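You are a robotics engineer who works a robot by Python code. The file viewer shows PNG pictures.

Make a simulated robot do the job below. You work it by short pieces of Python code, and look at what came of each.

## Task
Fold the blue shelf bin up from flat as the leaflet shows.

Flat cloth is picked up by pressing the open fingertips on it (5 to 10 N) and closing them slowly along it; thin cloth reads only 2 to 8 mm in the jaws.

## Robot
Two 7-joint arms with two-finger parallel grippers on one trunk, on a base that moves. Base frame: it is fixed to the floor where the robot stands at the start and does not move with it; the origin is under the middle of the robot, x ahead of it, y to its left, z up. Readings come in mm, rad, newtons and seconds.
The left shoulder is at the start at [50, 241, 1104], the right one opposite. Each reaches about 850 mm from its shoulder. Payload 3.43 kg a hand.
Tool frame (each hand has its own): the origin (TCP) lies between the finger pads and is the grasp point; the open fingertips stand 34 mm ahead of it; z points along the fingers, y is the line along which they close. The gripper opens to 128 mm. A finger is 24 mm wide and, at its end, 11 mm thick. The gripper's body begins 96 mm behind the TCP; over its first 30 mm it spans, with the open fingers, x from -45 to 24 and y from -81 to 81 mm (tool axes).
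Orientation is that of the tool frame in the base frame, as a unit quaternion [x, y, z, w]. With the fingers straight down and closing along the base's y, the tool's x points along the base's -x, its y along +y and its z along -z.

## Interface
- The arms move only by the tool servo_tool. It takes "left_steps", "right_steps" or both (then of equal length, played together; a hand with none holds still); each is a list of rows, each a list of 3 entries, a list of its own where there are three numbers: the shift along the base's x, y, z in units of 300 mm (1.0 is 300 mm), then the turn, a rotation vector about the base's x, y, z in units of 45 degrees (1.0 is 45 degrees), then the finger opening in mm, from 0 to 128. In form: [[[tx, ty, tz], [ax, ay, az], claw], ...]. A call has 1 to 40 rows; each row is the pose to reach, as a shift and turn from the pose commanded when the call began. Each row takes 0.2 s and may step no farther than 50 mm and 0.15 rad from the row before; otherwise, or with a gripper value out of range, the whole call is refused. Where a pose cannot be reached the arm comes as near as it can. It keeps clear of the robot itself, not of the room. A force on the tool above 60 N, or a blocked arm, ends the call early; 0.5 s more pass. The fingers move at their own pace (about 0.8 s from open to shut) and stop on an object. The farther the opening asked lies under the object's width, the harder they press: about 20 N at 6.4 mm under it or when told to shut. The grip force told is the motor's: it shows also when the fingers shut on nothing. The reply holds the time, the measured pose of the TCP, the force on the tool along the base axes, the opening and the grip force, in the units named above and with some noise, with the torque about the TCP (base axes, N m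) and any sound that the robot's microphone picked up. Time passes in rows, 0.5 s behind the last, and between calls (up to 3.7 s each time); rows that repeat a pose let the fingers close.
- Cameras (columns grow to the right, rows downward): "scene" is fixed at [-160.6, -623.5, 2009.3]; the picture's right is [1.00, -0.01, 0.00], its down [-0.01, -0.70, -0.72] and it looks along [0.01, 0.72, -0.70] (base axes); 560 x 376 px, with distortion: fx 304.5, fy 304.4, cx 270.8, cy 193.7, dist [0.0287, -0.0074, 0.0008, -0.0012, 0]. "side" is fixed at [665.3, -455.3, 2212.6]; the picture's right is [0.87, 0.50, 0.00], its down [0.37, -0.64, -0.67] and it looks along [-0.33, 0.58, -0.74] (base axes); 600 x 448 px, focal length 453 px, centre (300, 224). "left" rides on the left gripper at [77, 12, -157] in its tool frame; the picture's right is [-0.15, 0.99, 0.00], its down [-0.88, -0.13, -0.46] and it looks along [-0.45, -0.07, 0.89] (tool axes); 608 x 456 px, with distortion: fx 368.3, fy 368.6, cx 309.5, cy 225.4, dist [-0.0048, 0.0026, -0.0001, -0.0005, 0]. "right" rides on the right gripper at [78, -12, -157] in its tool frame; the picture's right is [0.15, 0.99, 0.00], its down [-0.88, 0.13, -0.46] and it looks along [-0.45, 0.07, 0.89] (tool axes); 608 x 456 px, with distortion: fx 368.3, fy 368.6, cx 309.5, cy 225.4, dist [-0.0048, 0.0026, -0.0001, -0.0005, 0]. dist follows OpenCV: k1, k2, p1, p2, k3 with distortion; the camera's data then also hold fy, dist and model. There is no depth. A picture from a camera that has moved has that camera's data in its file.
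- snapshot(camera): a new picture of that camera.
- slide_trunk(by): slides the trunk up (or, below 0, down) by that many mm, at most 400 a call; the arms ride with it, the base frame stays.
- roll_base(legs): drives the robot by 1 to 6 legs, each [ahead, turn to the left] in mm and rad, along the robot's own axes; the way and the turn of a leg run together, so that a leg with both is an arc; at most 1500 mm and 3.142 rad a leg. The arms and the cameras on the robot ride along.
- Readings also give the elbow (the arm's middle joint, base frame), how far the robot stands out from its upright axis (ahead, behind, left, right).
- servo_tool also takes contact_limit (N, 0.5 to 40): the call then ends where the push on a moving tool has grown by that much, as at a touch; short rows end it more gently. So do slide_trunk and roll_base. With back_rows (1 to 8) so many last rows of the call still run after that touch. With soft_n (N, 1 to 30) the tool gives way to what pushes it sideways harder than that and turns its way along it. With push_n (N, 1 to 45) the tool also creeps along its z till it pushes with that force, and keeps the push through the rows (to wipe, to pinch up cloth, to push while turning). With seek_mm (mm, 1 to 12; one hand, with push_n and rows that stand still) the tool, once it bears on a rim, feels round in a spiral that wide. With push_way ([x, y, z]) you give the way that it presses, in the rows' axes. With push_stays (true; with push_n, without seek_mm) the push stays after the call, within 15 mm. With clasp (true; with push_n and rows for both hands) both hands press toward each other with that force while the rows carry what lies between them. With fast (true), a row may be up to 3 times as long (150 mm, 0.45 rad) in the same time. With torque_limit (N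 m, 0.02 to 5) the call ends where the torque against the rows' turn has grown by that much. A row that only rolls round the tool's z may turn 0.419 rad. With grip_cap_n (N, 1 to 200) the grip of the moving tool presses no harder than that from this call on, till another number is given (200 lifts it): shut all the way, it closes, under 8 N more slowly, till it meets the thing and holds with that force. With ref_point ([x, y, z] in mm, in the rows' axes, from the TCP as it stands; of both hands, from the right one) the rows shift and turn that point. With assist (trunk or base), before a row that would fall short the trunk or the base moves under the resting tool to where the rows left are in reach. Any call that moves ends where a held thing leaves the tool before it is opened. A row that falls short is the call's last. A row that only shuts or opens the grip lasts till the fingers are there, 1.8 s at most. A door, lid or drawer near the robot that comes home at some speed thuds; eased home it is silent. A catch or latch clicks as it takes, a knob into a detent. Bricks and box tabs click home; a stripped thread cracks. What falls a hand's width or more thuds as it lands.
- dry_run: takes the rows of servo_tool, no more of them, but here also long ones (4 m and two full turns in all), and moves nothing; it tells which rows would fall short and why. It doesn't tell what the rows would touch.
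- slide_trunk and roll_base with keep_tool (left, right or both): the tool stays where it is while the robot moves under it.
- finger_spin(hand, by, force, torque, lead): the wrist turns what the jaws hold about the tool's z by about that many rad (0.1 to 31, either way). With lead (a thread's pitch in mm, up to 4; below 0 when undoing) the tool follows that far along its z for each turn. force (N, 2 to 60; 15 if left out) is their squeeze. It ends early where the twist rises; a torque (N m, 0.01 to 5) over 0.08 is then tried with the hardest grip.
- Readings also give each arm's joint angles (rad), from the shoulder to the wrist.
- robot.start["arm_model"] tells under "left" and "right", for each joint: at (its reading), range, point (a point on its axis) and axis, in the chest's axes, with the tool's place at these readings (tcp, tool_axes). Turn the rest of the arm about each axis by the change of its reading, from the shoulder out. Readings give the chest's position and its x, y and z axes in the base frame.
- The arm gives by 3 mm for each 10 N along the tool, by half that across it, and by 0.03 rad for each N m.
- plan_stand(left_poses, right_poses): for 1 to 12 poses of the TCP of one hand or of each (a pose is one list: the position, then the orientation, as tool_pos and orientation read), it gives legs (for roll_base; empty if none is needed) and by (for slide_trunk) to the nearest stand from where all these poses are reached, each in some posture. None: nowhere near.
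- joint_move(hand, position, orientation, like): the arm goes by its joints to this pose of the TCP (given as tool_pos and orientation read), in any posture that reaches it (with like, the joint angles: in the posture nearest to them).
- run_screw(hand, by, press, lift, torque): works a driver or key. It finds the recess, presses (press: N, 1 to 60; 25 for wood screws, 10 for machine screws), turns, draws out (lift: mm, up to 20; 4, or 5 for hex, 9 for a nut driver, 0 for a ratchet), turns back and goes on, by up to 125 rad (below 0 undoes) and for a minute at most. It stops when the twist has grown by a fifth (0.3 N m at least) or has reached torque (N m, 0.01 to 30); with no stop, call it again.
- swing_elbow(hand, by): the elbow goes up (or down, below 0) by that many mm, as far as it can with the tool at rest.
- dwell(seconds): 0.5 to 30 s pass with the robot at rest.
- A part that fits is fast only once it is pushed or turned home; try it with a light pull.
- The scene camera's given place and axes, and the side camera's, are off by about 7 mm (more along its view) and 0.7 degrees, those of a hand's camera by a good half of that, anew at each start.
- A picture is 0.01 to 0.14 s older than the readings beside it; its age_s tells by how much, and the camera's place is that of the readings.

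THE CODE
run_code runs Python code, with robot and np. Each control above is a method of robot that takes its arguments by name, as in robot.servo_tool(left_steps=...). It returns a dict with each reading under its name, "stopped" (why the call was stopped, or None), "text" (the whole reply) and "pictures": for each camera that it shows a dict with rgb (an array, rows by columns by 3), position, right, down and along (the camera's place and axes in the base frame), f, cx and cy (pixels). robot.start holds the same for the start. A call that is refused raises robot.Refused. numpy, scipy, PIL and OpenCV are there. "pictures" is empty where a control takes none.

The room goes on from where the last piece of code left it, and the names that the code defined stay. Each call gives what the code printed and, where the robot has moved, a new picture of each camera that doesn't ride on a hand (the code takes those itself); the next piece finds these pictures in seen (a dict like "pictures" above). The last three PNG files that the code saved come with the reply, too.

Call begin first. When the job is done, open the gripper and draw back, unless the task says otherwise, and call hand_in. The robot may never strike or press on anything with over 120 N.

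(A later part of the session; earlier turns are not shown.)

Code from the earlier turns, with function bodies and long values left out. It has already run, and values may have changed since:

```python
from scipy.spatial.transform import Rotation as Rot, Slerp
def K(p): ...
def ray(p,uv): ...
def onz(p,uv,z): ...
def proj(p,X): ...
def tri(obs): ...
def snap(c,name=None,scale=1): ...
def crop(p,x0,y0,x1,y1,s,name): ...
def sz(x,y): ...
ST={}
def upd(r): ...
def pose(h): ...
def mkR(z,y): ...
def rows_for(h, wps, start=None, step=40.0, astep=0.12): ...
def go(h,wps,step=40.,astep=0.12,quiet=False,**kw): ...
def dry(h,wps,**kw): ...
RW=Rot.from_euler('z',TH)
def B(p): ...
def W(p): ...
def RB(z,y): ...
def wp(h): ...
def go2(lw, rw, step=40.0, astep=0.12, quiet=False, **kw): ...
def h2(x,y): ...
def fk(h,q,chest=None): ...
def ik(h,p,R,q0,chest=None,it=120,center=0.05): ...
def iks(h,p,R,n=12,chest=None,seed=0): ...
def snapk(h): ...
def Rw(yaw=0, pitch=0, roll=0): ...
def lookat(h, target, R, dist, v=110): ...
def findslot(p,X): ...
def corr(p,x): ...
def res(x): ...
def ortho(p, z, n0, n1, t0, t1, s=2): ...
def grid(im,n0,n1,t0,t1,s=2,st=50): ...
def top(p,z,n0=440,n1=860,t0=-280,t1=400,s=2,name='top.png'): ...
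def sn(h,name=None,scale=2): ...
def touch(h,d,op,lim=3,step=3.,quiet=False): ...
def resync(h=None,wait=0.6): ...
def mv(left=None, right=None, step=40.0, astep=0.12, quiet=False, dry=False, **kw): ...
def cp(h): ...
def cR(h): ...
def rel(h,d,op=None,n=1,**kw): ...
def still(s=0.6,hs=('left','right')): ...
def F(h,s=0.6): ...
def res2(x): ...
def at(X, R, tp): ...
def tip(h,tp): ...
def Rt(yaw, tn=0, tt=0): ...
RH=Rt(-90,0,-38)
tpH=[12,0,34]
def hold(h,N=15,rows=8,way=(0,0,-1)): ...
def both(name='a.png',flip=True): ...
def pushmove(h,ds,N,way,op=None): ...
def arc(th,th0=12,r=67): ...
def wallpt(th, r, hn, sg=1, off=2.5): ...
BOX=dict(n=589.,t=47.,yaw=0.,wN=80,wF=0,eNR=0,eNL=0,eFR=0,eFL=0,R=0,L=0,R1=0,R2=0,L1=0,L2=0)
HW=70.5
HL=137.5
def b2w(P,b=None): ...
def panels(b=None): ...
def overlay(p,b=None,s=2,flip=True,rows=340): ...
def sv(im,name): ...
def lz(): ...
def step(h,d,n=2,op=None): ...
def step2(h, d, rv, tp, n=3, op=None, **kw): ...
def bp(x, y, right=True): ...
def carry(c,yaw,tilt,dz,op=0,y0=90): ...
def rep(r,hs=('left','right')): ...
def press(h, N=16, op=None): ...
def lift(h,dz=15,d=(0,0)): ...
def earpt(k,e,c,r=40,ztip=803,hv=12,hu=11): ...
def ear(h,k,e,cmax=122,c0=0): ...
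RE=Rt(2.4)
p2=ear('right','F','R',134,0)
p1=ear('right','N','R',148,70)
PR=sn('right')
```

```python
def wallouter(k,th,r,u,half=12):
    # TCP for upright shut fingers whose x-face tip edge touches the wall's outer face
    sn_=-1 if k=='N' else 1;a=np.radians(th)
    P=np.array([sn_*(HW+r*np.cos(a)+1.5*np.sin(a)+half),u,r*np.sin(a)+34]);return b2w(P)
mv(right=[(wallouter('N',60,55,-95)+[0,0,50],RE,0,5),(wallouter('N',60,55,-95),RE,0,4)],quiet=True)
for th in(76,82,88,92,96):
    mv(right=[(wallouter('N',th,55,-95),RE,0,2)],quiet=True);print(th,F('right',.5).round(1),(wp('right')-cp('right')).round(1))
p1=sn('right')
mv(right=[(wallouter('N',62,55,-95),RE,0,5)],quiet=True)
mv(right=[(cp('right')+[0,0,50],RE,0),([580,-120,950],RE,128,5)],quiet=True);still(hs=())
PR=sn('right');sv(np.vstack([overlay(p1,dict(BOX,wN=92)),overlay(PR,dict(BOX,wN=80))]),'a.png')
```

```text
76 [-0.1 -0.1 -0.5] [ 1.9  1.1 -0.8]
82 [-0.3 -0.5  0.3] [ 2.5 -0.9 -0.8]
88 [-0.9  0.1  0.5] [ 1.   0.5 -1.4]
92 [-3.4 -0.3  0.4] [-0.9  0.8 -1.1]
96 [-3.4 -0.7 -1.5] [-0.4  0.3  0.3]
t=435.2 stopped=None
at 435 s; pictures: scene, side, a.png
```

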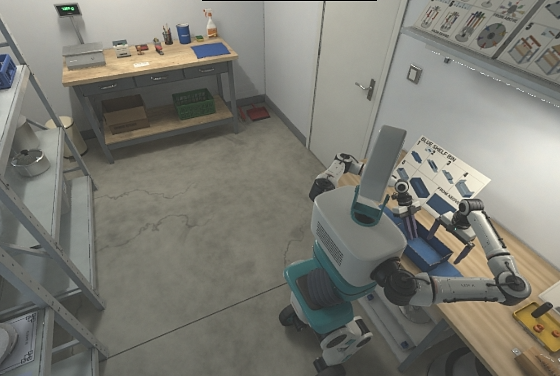

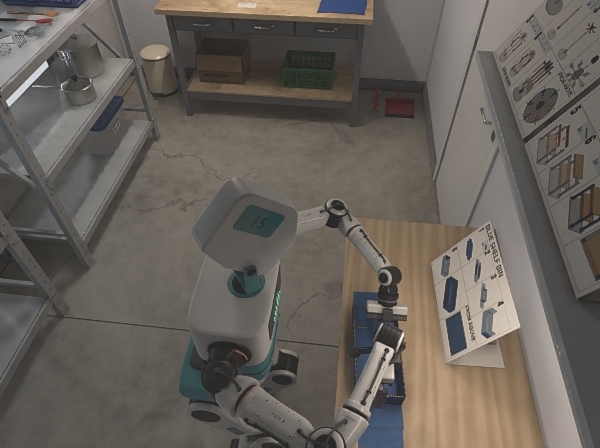

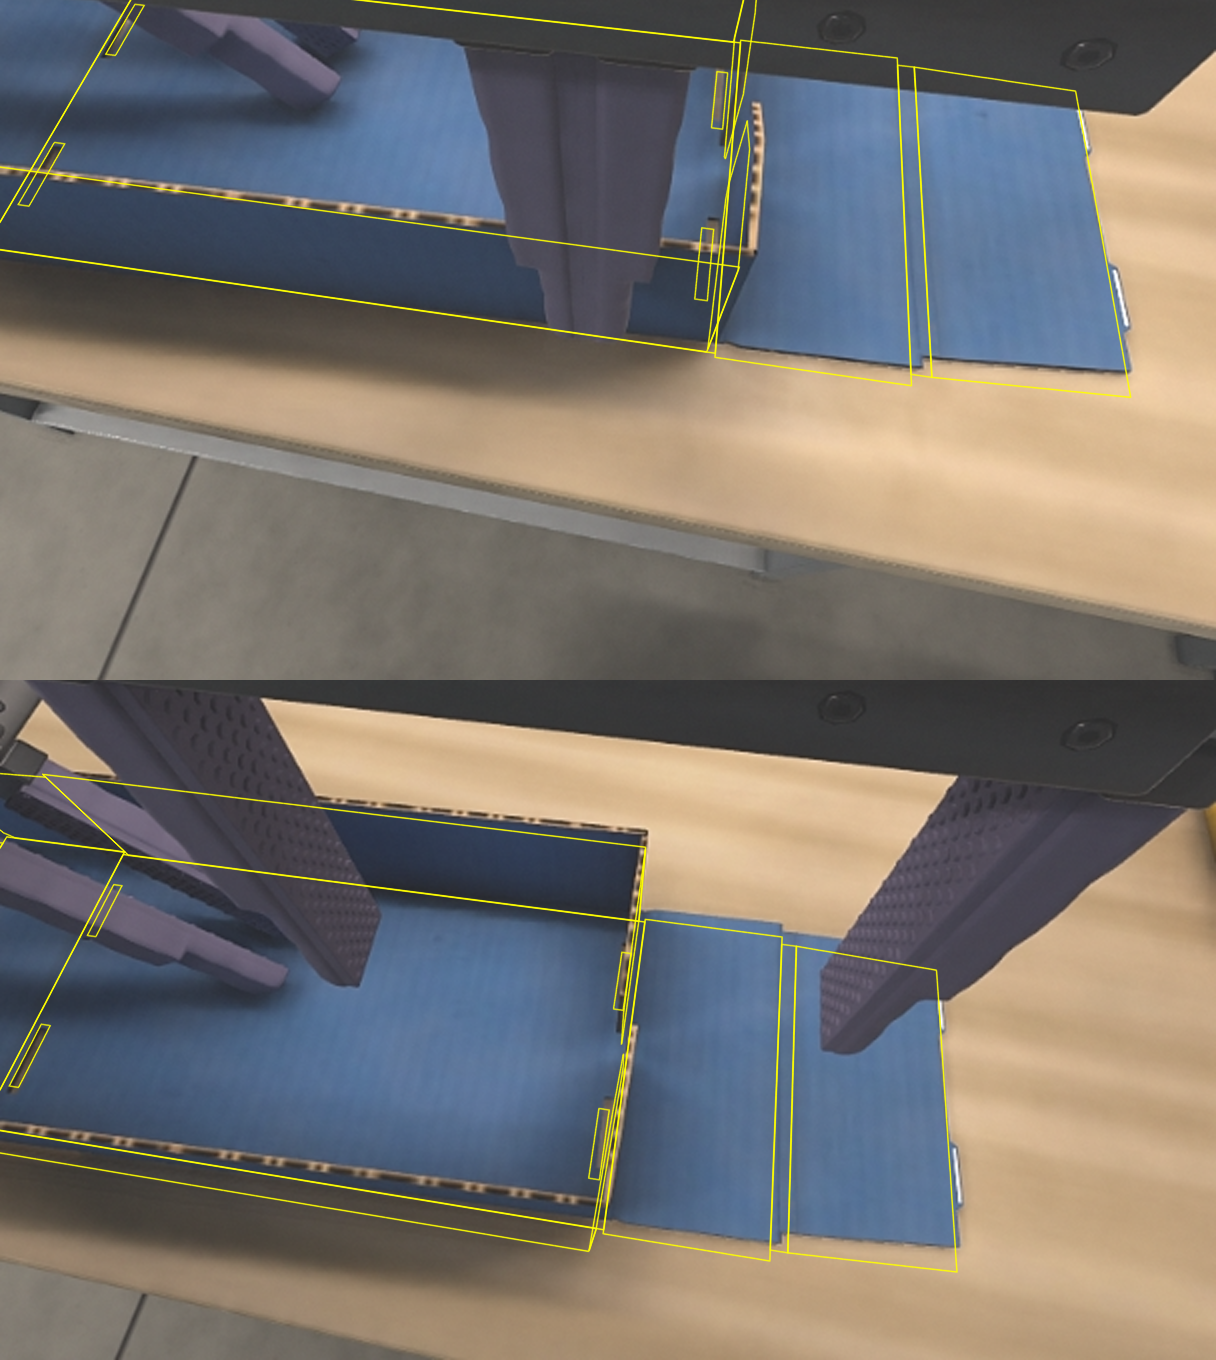

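```python
BOX.update(yaw=4.5,n=593.5,t=6,wN=89,wF=89,eNR=87)
lift('left',20,(0,8))
mv(left=[(cp('left')+[0,60,80],RH,18),([580,190,960],Rt(0),128)],quiet=True)
RHr=Rt(94.5,0,38)
mv(right=[(at([596,-30,900],RHr,tpH),RHr,56),(at([596,-30,793],RHr,tpH),RHr,56,5)],quiet=True)
rel('right',[0,0,-14],step=2,contact_limit=3,quiet=True)
hold('right',15)
mv(left=[([580,130,950],Rt(4.5),128)],quiet=True);still()
PL,PR=sn('left'),sn('right');sv(np.vstack([overlay(PL),overlay(PR)]),'a.png')
```

```text
t=448.3 stopped=stopped in row 7 (right hand): the force on the tool changed by as much as was asked; the commanded pose now lies on the row's line, as far along as the tool got
 right: p=[596.2 -40.4 818.5] z=[-0.    0.62 -0.79] y=[-1.   -0.06 -0.05] F=[ 1.1 -0.3  1. ] T=[0.02 0.01 0.01] op=56.1 g=0.1
t=450.0 stopped=None
 right: p=[596.6 -41.1 817.8] z=[-0.01  0.63 -0.78] y=[-1.   -0.06 -0.04] F=[-2.3 -3.8 14.9] T=[0.04 0.51 0.15] op=56.0 g=0.6
t=452.0 stopped=None
 left: p=[579.8 131.3 950.6] z=[ 0.01  0.   -1.  ] y=[-0.07  1.    0.  ] F=[ 1.1 -0.  -0.3] T=[-0.03 -0.02 -0.02] op=127.7 g=0.1
 right: p=[596.6 -41.1 817.8] z=[-0.01  0.63 -0.78] y=[-1.   -0.06 -0.04] F=[-2.4 -2.8 15.1] T=[0.02 0.5  0.12] op=56.0 g=0.3
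at 452 s; pictures: scene, side, a.png
```

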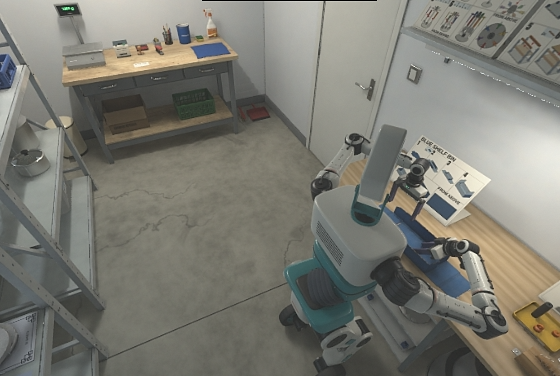

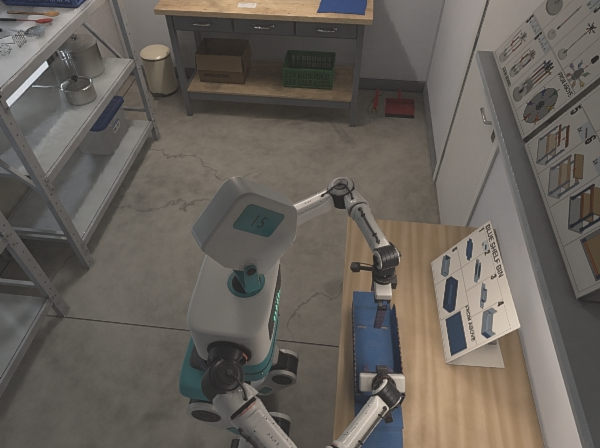

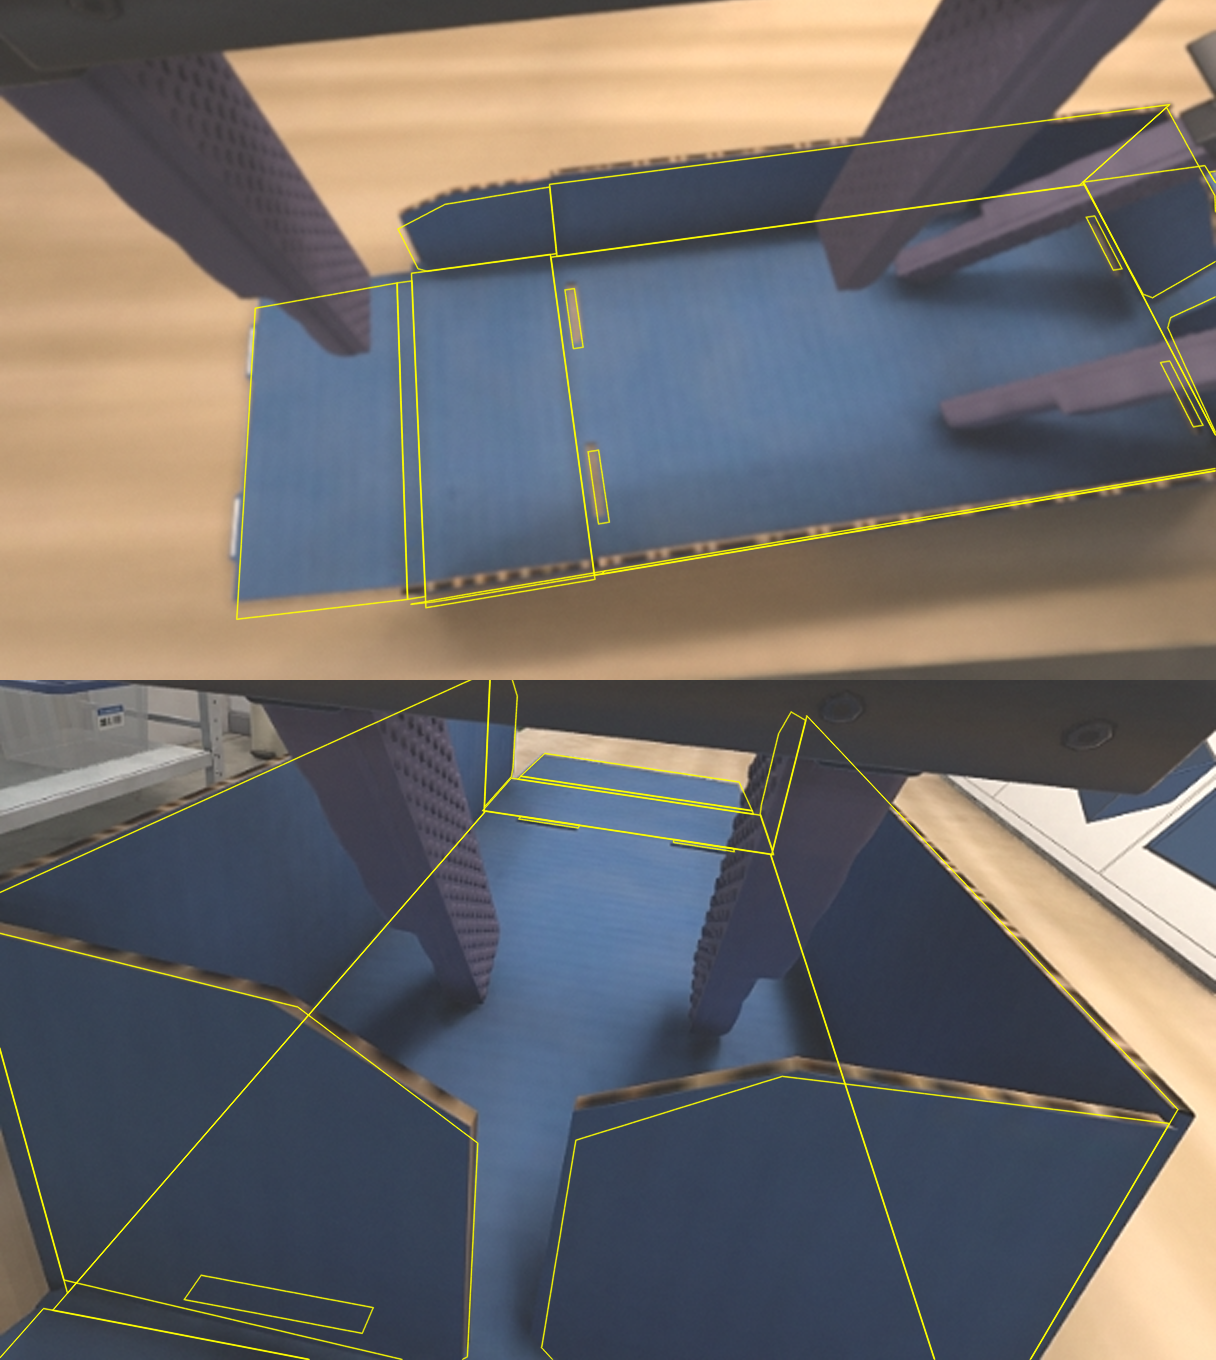

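```python
BOX.update(yaw=3.7,n=594.5,t=6.5,wN=89,wF=88)
def Rb(y0,tn=0,tt=0): return Rot.from_euler('z',BOX['yaw'],degrees=True)*Rt(y0,tn,tt)
lift('right',14)
RHr=Rb(90,0,38)
mv(right=[(at([596,-30,792],RHr,tpH),RHr,56,3),(at([596,-30,786],RHr,tpH),RHr,56,3)],quiet=True)
hold('right',16)
RE=Rb(0)
mv(left=[(earpt('F','L',-14)+[0,0,70],RE,0,5),(earpt('F','L',-14),RE,0,5)],quiet=True)
p1=ear('left','F','L',136,0)
mv(left=[(cp('left')+[0,0,62],RE,0),(earpt('N','L',-16)+[0,0,62],RE,0),(earpt('N','L',-16),RE,0,5)],quiet=True)
p2=ear('left','N','L',140,0)
mv(left=[(cp('left')+[0,0,70],RE,0),([580,130,950],RE,128,5)],quiet=True);still()
PL=sn('left');BOX.update(eNL=88,eFL=88);sv(np.vstack([overlay(p2,dict(BOX,eNL=140)),overlay(PL)]),'a.png')
```

```text
t=456.7 stopped=None
 right: p=[595.9 -42.  816.5] z=[-0.04  0.62 -0.78] y=[-1.   -0.06 -0.  ] F=[-3.5 -3.6 16. ] T=[0.05 0.18 0.03] op=56.0 g=0.0
ear F L [0.1 2.4 0.6] [-1.5  3.   1. ]
ear N L [0.8 1.7 1.5] [-0.5  1.6  0.3]
t=478.0 stopped=None
 left: p=[579.3 132.  952.3] z=[ 0.01  0.   -1.  ] y=[-0.06  1.    0.  ] F=[-0.9 -0.3 -0.1] T=[0.03 0.03 0.  ] op=127.7 g=0.1
 right: p=[597.  -41.1 817.1] z=[-0.03  0.62 -0.78] y=[-1.   -0.06 -0.  ] F=[-1.2 -3.6 17.1] T=[ 0.04  0.22 -0.03] op=56.0 g=0.1
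at 478 s; pictures: scene, side, a.png
```

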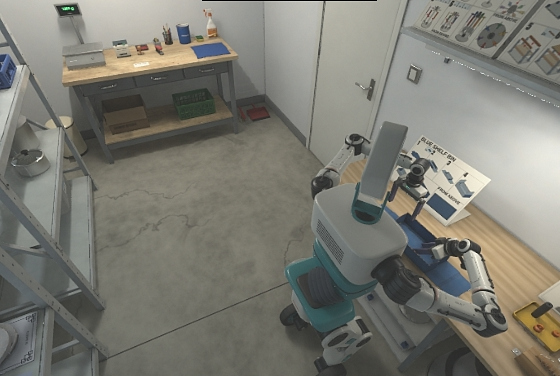

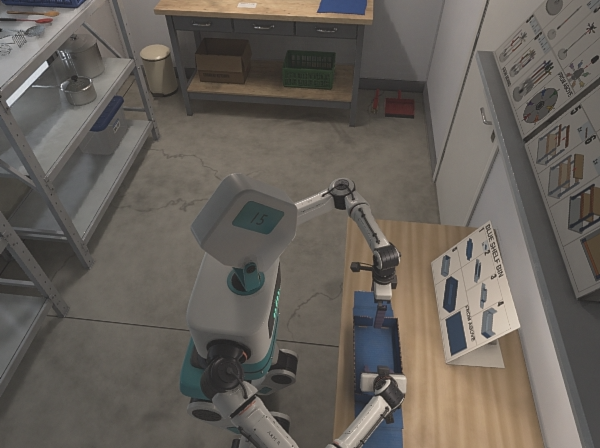

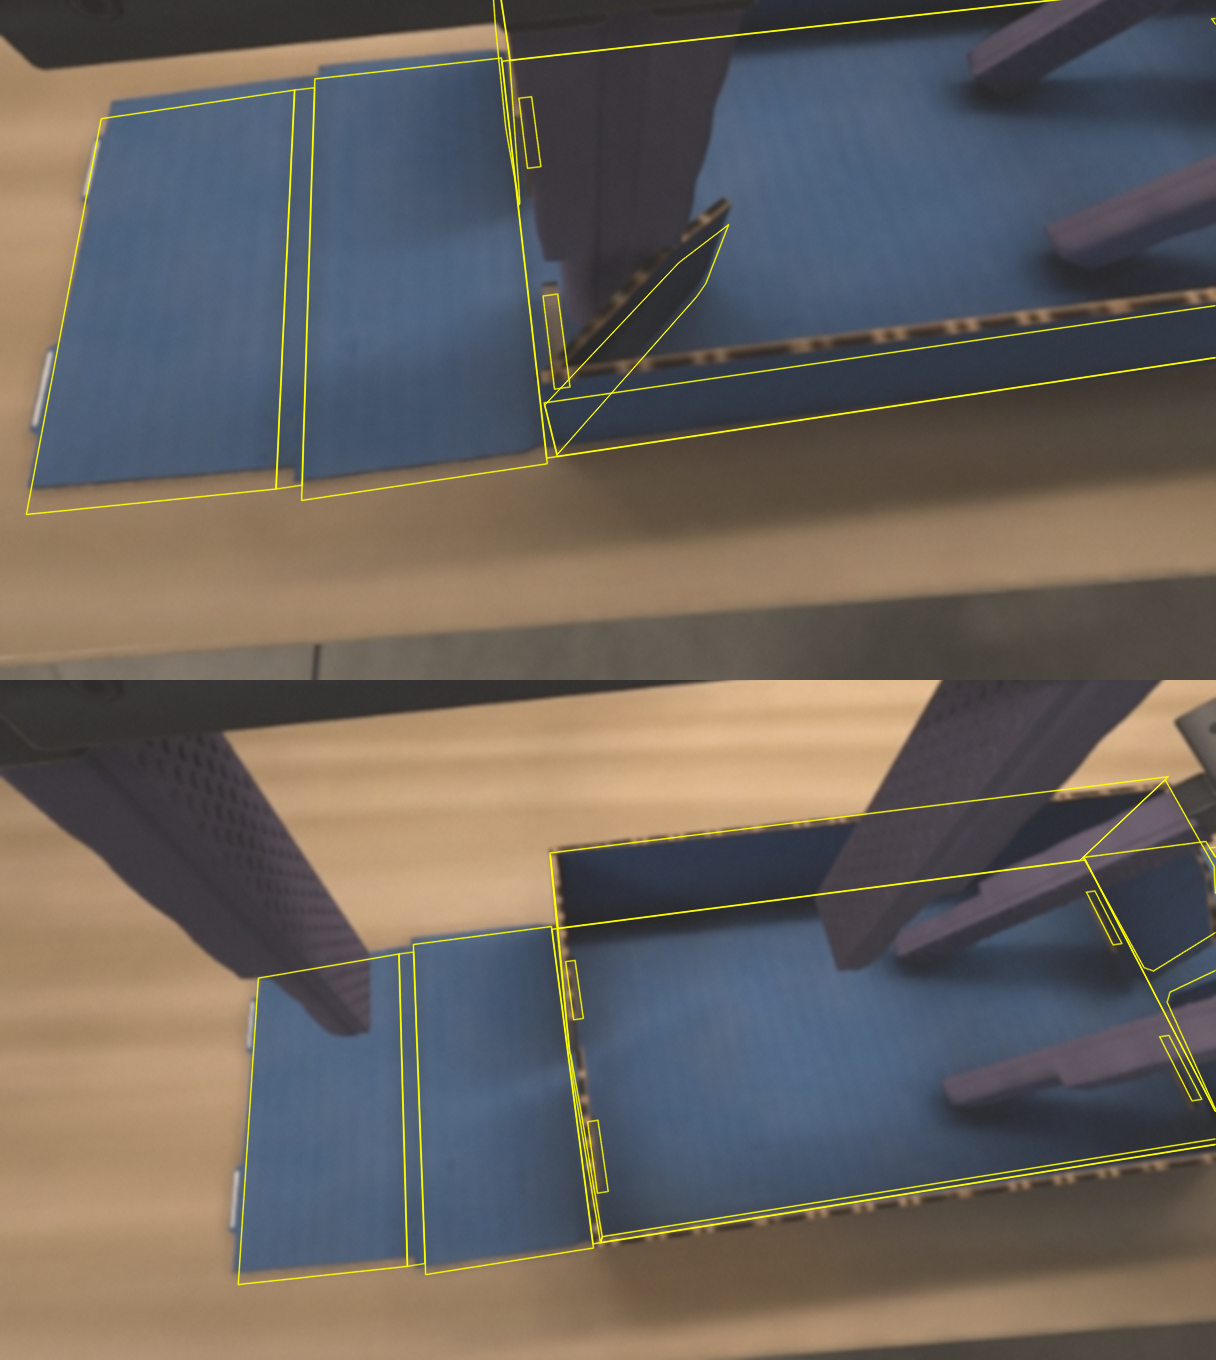

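```python
BOX.update(yaw=3.0,n=595,t=6.5,wN=86,wF=89,eNL=91,eFL=91)
def bw(v,u,z): return b2w([v,u,z])
mv(left=[([590,250,950],Rb(0),64)],quiet=True)
lift('right',20,(0,-8))
mv(right=[(cp('right')+[0,-30,85],cR('right'),56),(bw(-HW-1,0,135),Rb(90),36)],quiet=True)
mv(right=[(bw(-HW-1,0,115),Rb(90),36,3)],quiet=True);still(hs=())
PR=sn('right');sv(overlay(PR),'a.png')
```

```text
t=485.2 stopped=None
at 485 s; pictures: scene, side, a.png
```

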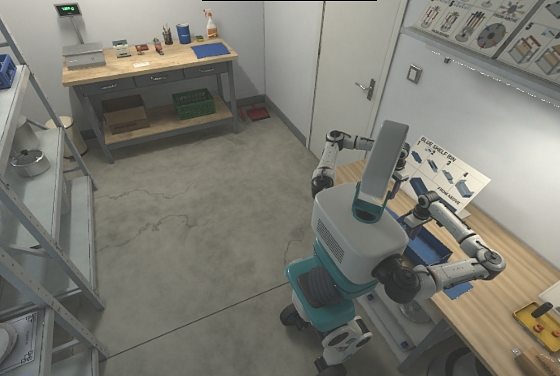

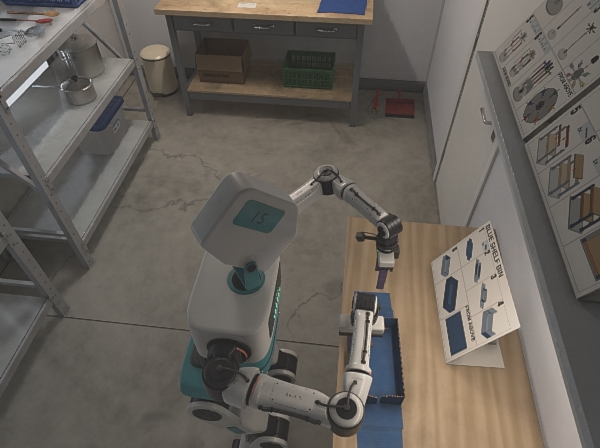

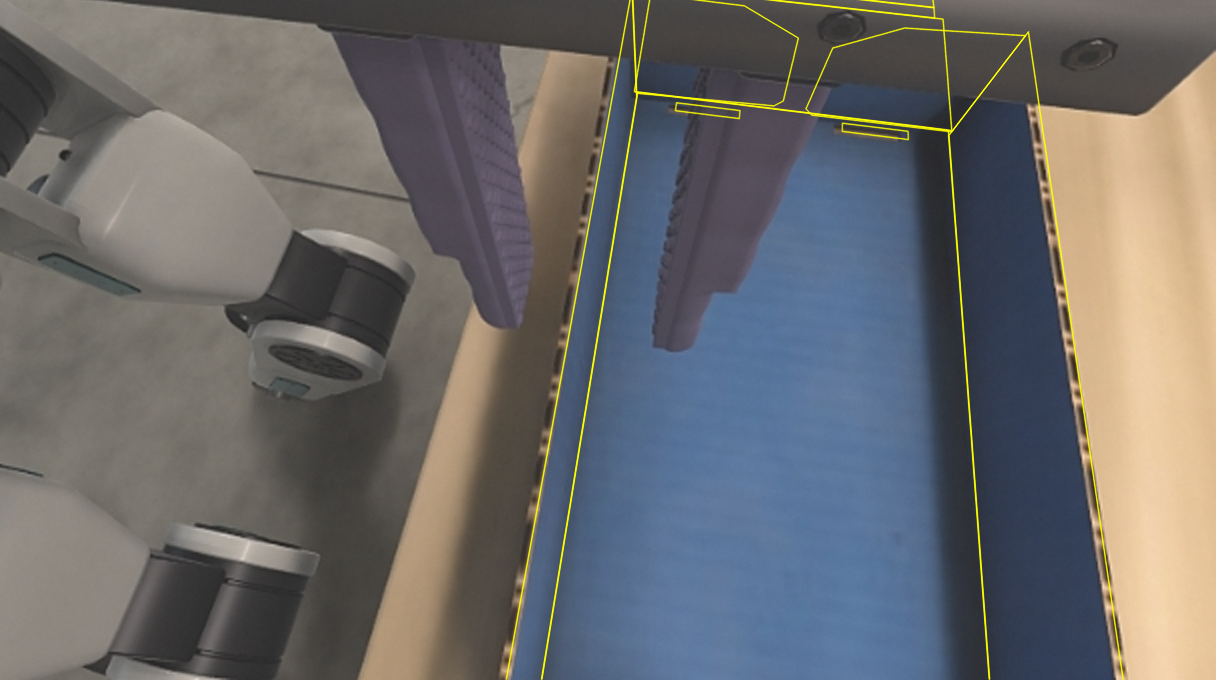

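```python
g=bw(-HW-1,0,46)
mv(right=[(g,Rb(90),36,5),(g,Rb(90),12,3)],quiet=True)
mv(right=[(g,Rb(90),0,4)],grip_cap_n=200)
def pinchpose(y0,pitch=0,side=0,dz=0,pivot_u=-137.5,u=0,zg=46):
    # pitch>0 raises the +t end about pivot_u; side>0 raises the far side about the near hinge
    Qs=Rot.from_euler('y',-side,degrees=True);Qp=Rot.from_euler('x',pitch,degrees=True)
    P=np.array([-HW,0,0])+Qs.apply([0,u,zg]);P=np.array([0,pivot_u,0])+Qp.apply(P-[0,pivot_u,0])+[0,0,dz]
    Q=Rot.from_euler('z',BOX['yaw'],degrees=True)*Qp*Qs
    return b2w(P),RW*Q*RW.inv()*Rt(y0)
mv(right=[pinchpose(90,2,2,3)+(0,4)],quiet=True)
BOX.update(yaw=0,n=590,t=0)
mv(right=[pinchpose(90,5,2,1)+(0,6)]);still()
RS=Rb(0,0,-35);tpS=[0,32,34]
mv(left=[(at([590,300,880],RS,tpS),RS,64)],quiet=True);still(hs=('left',))
PL=sn('left');sv(overlay(PL),'a.png')
```

```text
t=489.0 stopped=None
 right: p=[522.4   3.9 826.6] z=[ 0.01 -0.   -1.  ] y=[-1.   -0.05 -0.01] F=[-0.2 -0.7 -0.2] T=[-0.   -0.03 -0.04] op=2.4 g=19.8
t=491.9 stopped=None
 right: p=[517.9  -4.9 841. ] z=[ 0.04  0.09 -1.  ] y=[-1.   -0.   -0.04] F=[-0.1  0.6 -0.5] T=[-0.08 -0.01  0.03] op=2.4 g=19.8
t=492.5 stopped=None
 left: p=[590.9 252.1 949. ] z=[ 0.01 -0.   -1.  ] y=[-0.05  1.   -0.  ] F=[ 0.2 -0.2  0. ] T=[-0.03 -0.02  0.  ] op=64.6 g=0.1
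 right: p=[518.   -5.1 841.1] z=[ 0.04  0.09 -1.  ] y=[-1.   -0.   -0.04] F=[ 0.1 -0.6 -0.5] T=[-0.06 -0.04  0.05] op=2.4 g=19.8
t=495.4 stopped=None
 left: p=[585.9 293.6 925.8] z=[ 0.   -0.57 -0.82] y=[-0.    0.82 -0.57] F=[-0.1 -0.8 -0.2] T=[-0.02 -0.   -0.01] op=64.6 g=0.1
at 495 s; pictures: scene, side, a.png
```

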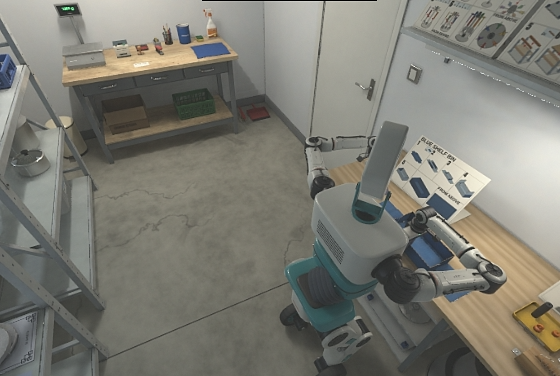

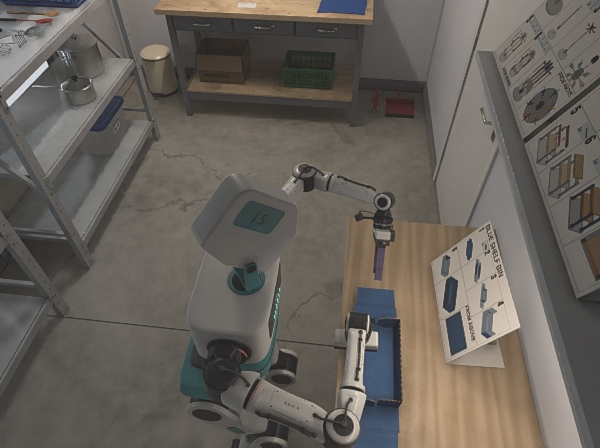

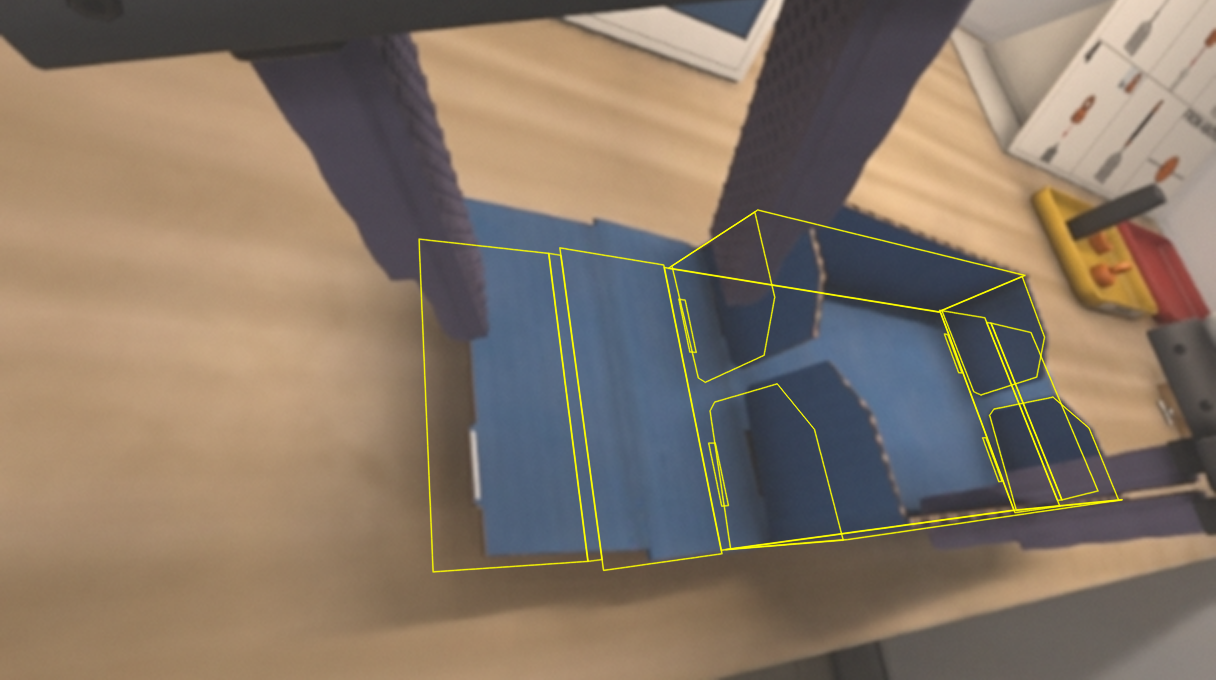

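```python
def op2(x,y): return (607-((x+.5)/2-.5),339-((y+.5)/2-.5))
def ont(p,uv,t):
    o,v=ray(p,uv);o=W(o);v=W(v);return o+v*(t-o[1])/v[1]
print(ont(PL,op2(485,554),275.5),ont(PL,op2(651,560),203))
tpS=[0,40,34]
mv(left=[(at([590,300,830],RS,tpS),RS,80,4),(at([590,296,790],RS,tpS),RS,80,4)],quiet=True)
mv(left=[(at([590,262,790],RS,tpS),RS,80,6)]);still(hs=('left',));print(tip('left',tpS))
PL=sn('left','a.png')
```

```text
[526.212 275.5   817.396] [518.218 203.    810.951]
t=499.2 stopped=None
 left: p=[589.1 249.9 840.8] z=[ 0.   -0.57 -0.82] y=[-0.    0.82 -0.57] F=[-0.1  1.2 -0.2] T=[0.03 0.02 0.02] op=79.4 g=0.0
t=499.8 stopped=None
 left: p=[589.2 250.2 840.9] z=[ 0.   -0.57 -0.82] y=[-0.    0.82 -0.57] F=[-0.5 -0.6  0.2] T=[-0.   -0.01 -0.01] op=79.4 g=0.0
[589.143 263.372 790.086]
at 500 s; pictures: scene, side, a.png
```

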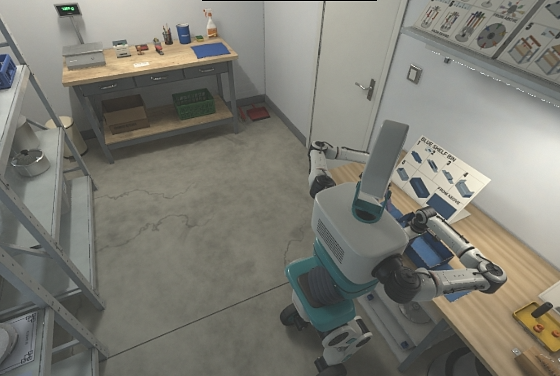

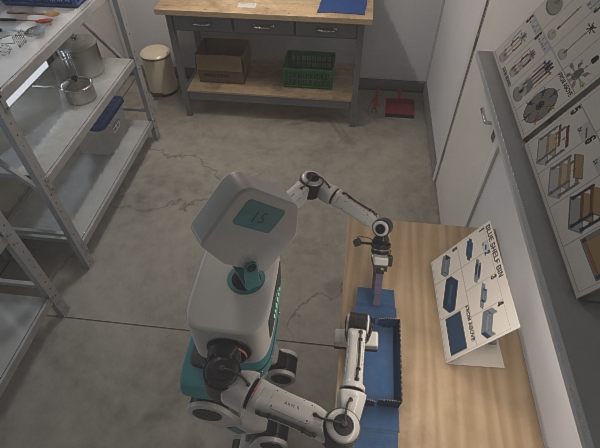

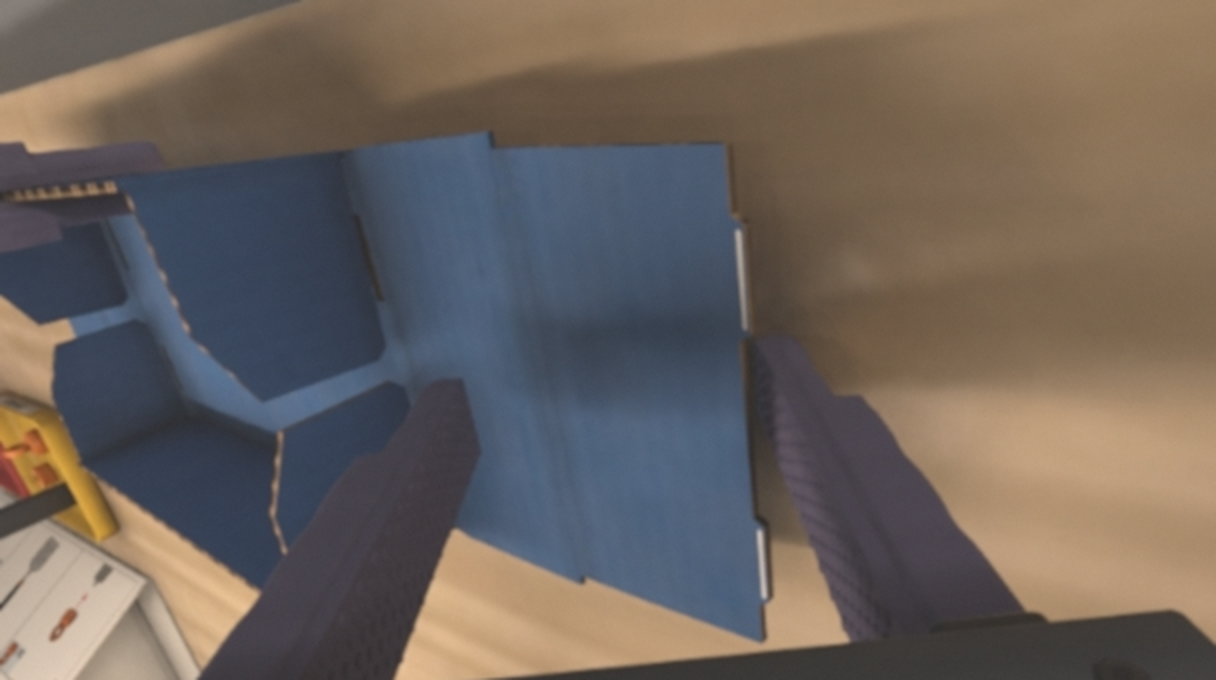

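```python
mv(left=[(at([590,254,790],RS,tpS),RS,80,3)],quiet=True)
def endpt(st,phi,r,v=0):
    a=np.radians(phi);return b2w([v,st*(HL+r*np.cos(a)),r*np.sin(a)])
mv(left=[(at(endpt(1,5,116),RS,tpS),RS,80,7)],right=[pinchpose(90,0,0,-1.5)+(0,7)]);still()
mv(left=[(at(endpt(1,ph,115),RS,tpS),RS,80,2) for ph in(10,15,20,25,30)]);still()
PL,PR=sn('left'),sn('right');BOX.update(wN=89,L=35,L1=5,L2=5);sv(np.vstack([overlay(PL),overlay(PR)]),'a.png')
```

```text
t=502.5 stopped=None
 left: p=[588.  241.2 843.7] z=[ 0.   -0.57 -0.82] y=[-0.    0.82 -0.57] F=[ 0.6  0.2 -0.6] T=[-0.01  0.01 -0.01] op=79.9 g=0.1
 right: p=[521.1  -0.9 827.2] z=[ 0. -0. -1.] y=[-1.   -0.01 -0.  ] F=[ 0.7 -0.7  1.5] T=[-0.05 -0.06 -0.13] op=2.4 g=20.0
t=503.1 stopped=None
 left: p=[588.1 241.2 843.5] z=[ 0.   -0.57 -0.82] y=[-0.    0.82 -0.57] F=[0.1 1.2 0.7] T=[ 0.02 -0.01 -0.01] op=79.9 g=0.1
 right: p=[521.1  -0.9 827.2] z=[ 0. -0. -1.] y=[-1.   -0.01 -0.  ] F=[ 0.5 -0.9  0.4] T=[-0.03 -0.03 -0.06] op=2.4 g=19.8
t=505.4 stopped=None
 left: p=[588.8 224.5 891. ] z=[ 0.   -0.57 -0.82] y=[-0.    0.82 -0.57] F=[-0.4  0.7  0.2] T=[-0.04  0.04  0.02] op=79.9 g=0.8
t=506.0 stopped=None
 left: p=[588.9 224.5 890.8] z=[ 0.   -0.57 -0.82] y=[-0.    0.82 -0.57] F=[-0.4  0.5 -1.4] T=[-0.03  0.03 -0.01] op=79.8 g=0.2
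 right: p=[521.2  -0.8 827.4] z=[ 0. -0. -1.] y=[-1.   -0.01 -0.  ] F=[-0.   0.2  0.6] T=[ 0.06 -0.04 -0.1 ] op=2.4 g=20.1
at 506 s; pictures: scene, side, a.png
```

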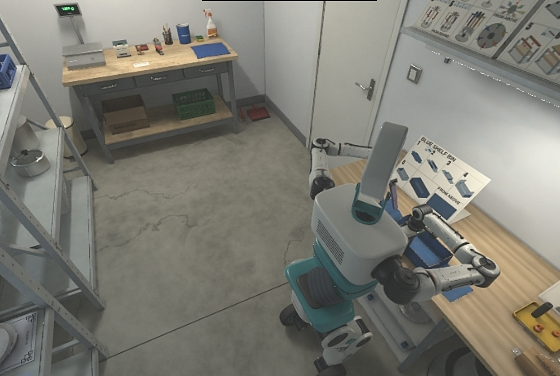

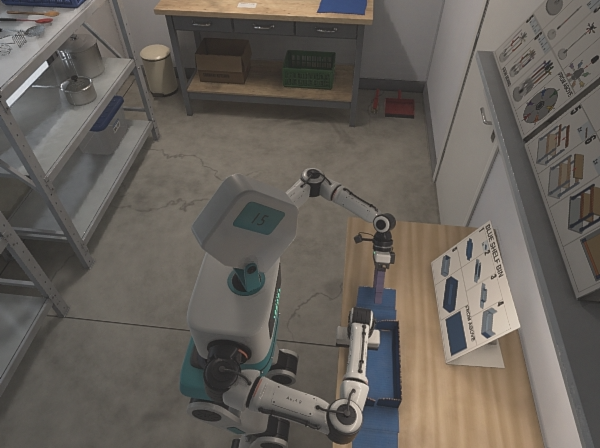

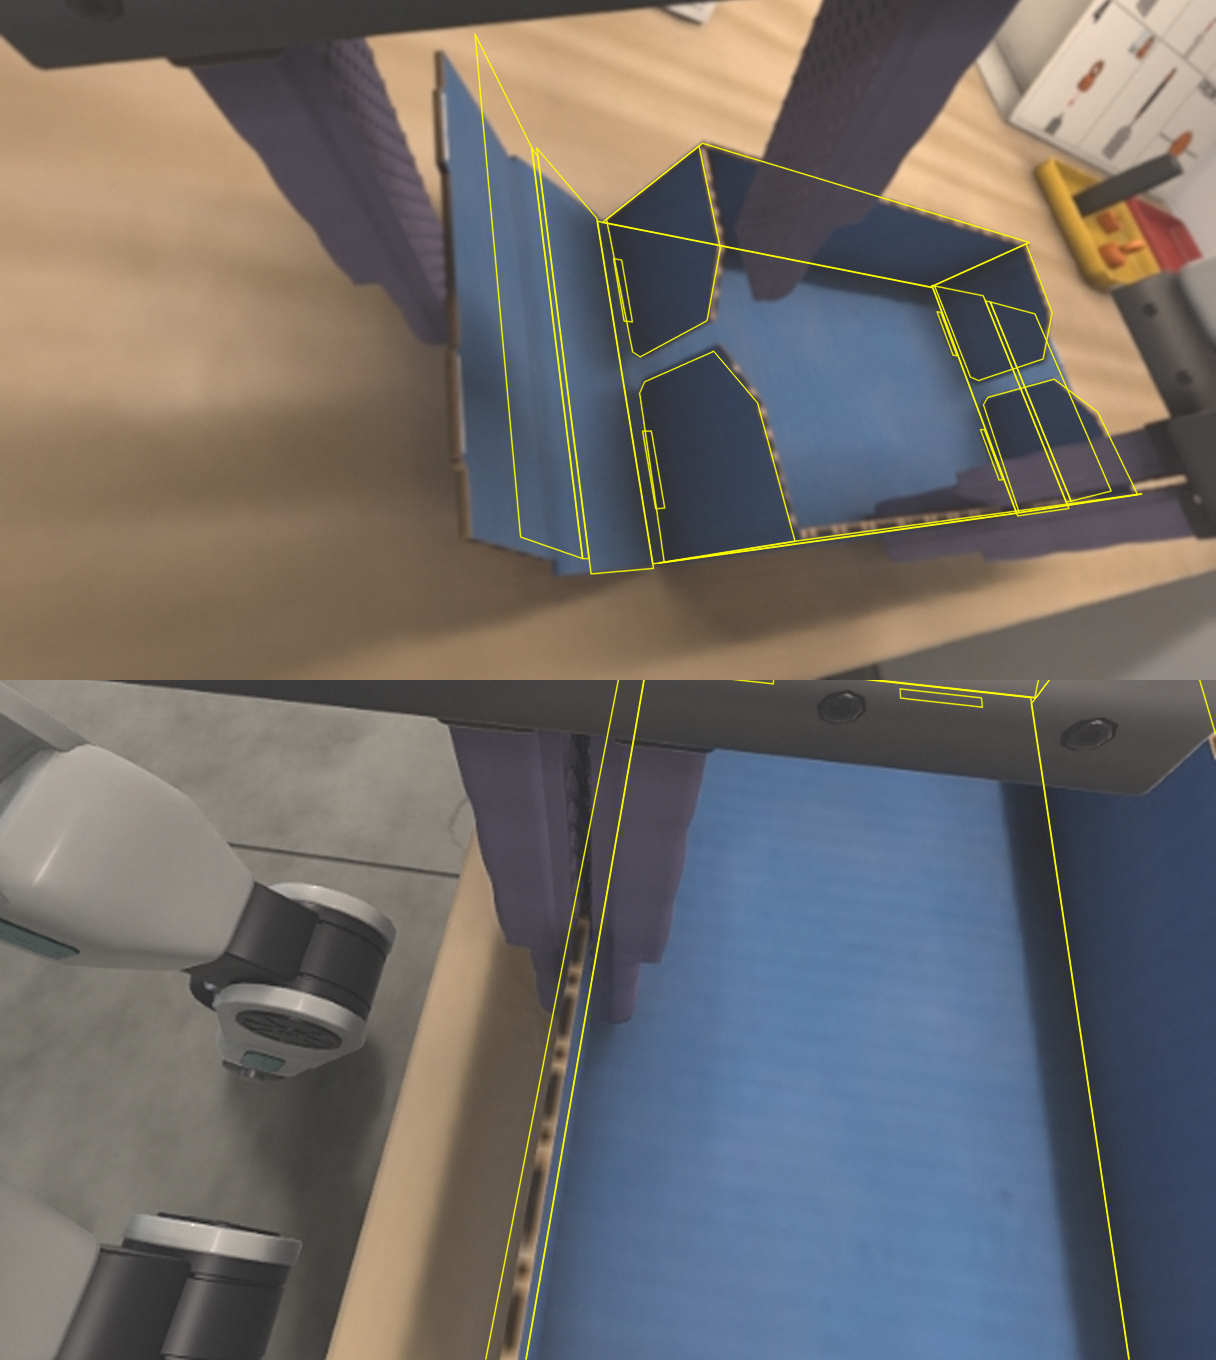

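```python
def endpose(st,phi,r,tilt,op,off=1.5,v=0):
    a=np.radians(phi);X=b2w([v,st*(HL+r*np.cos(a)+off*np.sin(a)),r*np.sin(a)-off*np.cos(a)])
    R=Rb(0,0,-st*tilt);return (at(X,R,[0,st*op/2,34]),R,op)
seq=[(36,110,35,74),(42,104,35,66),(48,96,35,58),(54,86,34,52),(60,76,32,50),(66,66,29,50),(72,58,27,50),(78,55,25,50)]
r=mv(left=[endpose(1,*s)+(2,) for s in seq],dry=True)
if 'every row' in r['text']:
    mv(left=[endpose(1,*s)+(2,) for s in seq]);still()
    PL=sn('left');BOX.update(L=78,L1=0,L2=0);sv(overlay(PL),'a.png')
```

```text
every row is in reach
t=509.6 stopped=None
 left: p=[588.5 145.2 876.3] z=[-0.   -0.42 -0.91] y=[-0.    0.91 -0.42] F=[0.4 2.8 0.2] T=[ 0.13 -0.    0.01] op=50.7 g=1.3
t=510.3 stopped=None
 left: p=[588.8 144.8 876.4] z=[-0.   -0.42 -0.91] y=[-0.    0.91 -0.42] F=[-1.2  2.  -1.2] T=[0.1 0.  0. ] op=50.5 g=0.9
 right: p=[521.7  -0.9 825.5] z=[ 0. -0. -1.] y=[-1. -0. -0.] F=[ 0.6 -1.6 -0.2] T=[-0.01 -0.03 -0.16] op=2.4 g=19.8
at 510 s; pictures: scene, side, a.png
```

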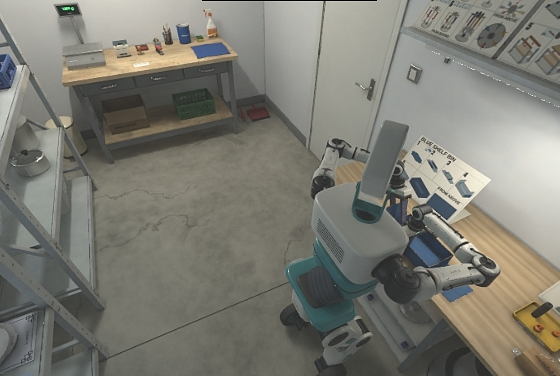

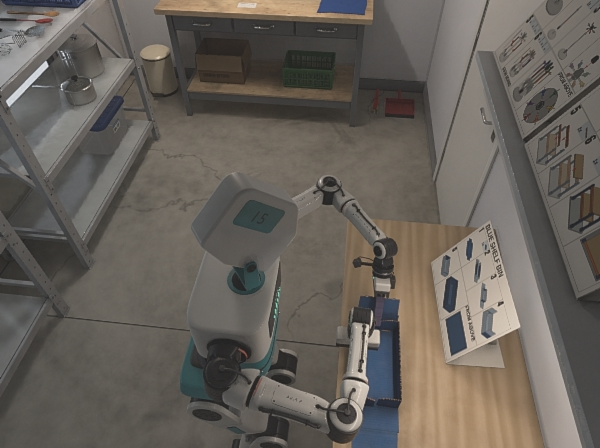

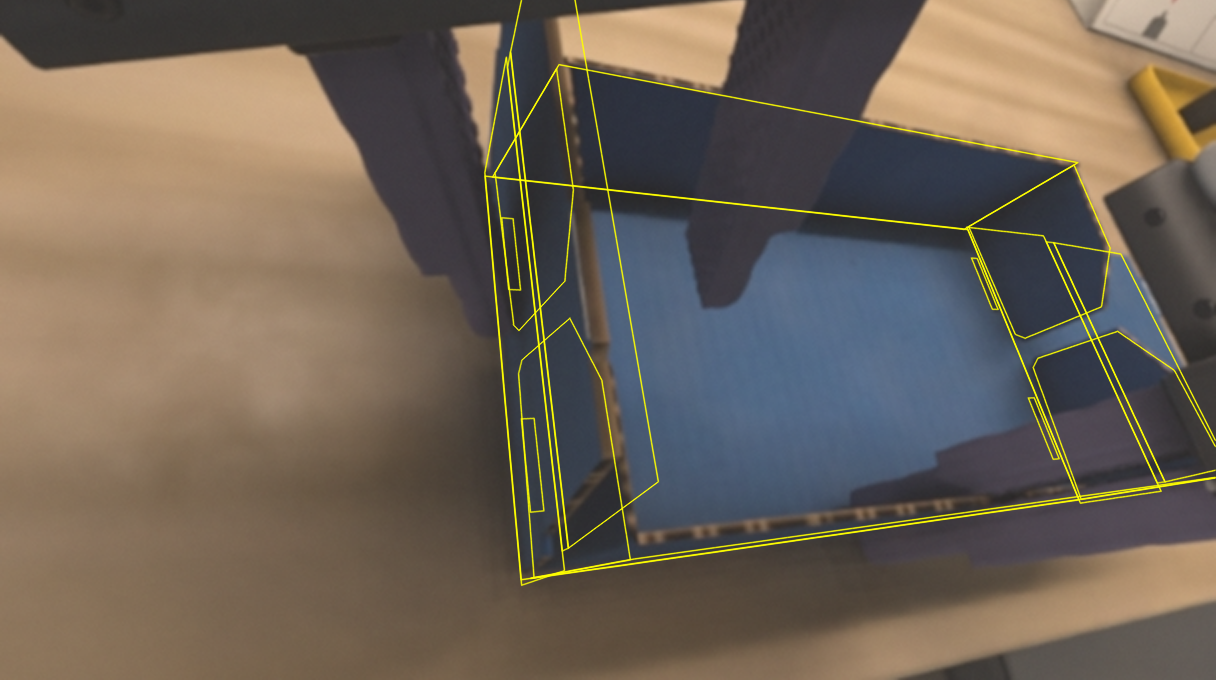

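```python
for ph in(84,89,93):
    mv(left=[endpose(1,ph,55,25,50)+(2,)],quiet=True);print(ph,F('left',.5).round(1),W(ST['right_force']).round(1),(wp('left')-cp('left')).round(1))
p1=sn('left')
mv(left=[endpose(1,*s)+(2,) for s in[(80,55,27,50),(68,55,32,54),(56,55,38,60),(44,56,45,70),(36,58,48,80)]],quiet=True);still(hs=('left',))
PL=sn('left');sv(np.vstack([overlay(p1,dict(BOX,L=90)),overlay(PL,dict(BOX,L=50))]),'a.png')
```

```text
84 [ 0.1  1.4 -1.2] [-0.3 -1.6  1.4] [-1.2  2.5  0.1]
89 [ 0.5  0.9 -1.3] [-0.4 -0.9  0.3] [-1.5  2.2  1.3]
93 [ 0.1  1.6 -0.8] [ 0.7 -1.3  0.4] [-0.8  1.5  0.2]
t=517.2 stopped=None
 left: p=[589.1 184.5 868.5] z=[ 0.   -0.74 -0.67] y=[ 0.    0.67 -0.74] F=[ 0.5  0.7 -0.1] T=[0.03 0.03 0.03] op=79.8 g=0.1
at 517 s; pictures: scene, side, a.png
```

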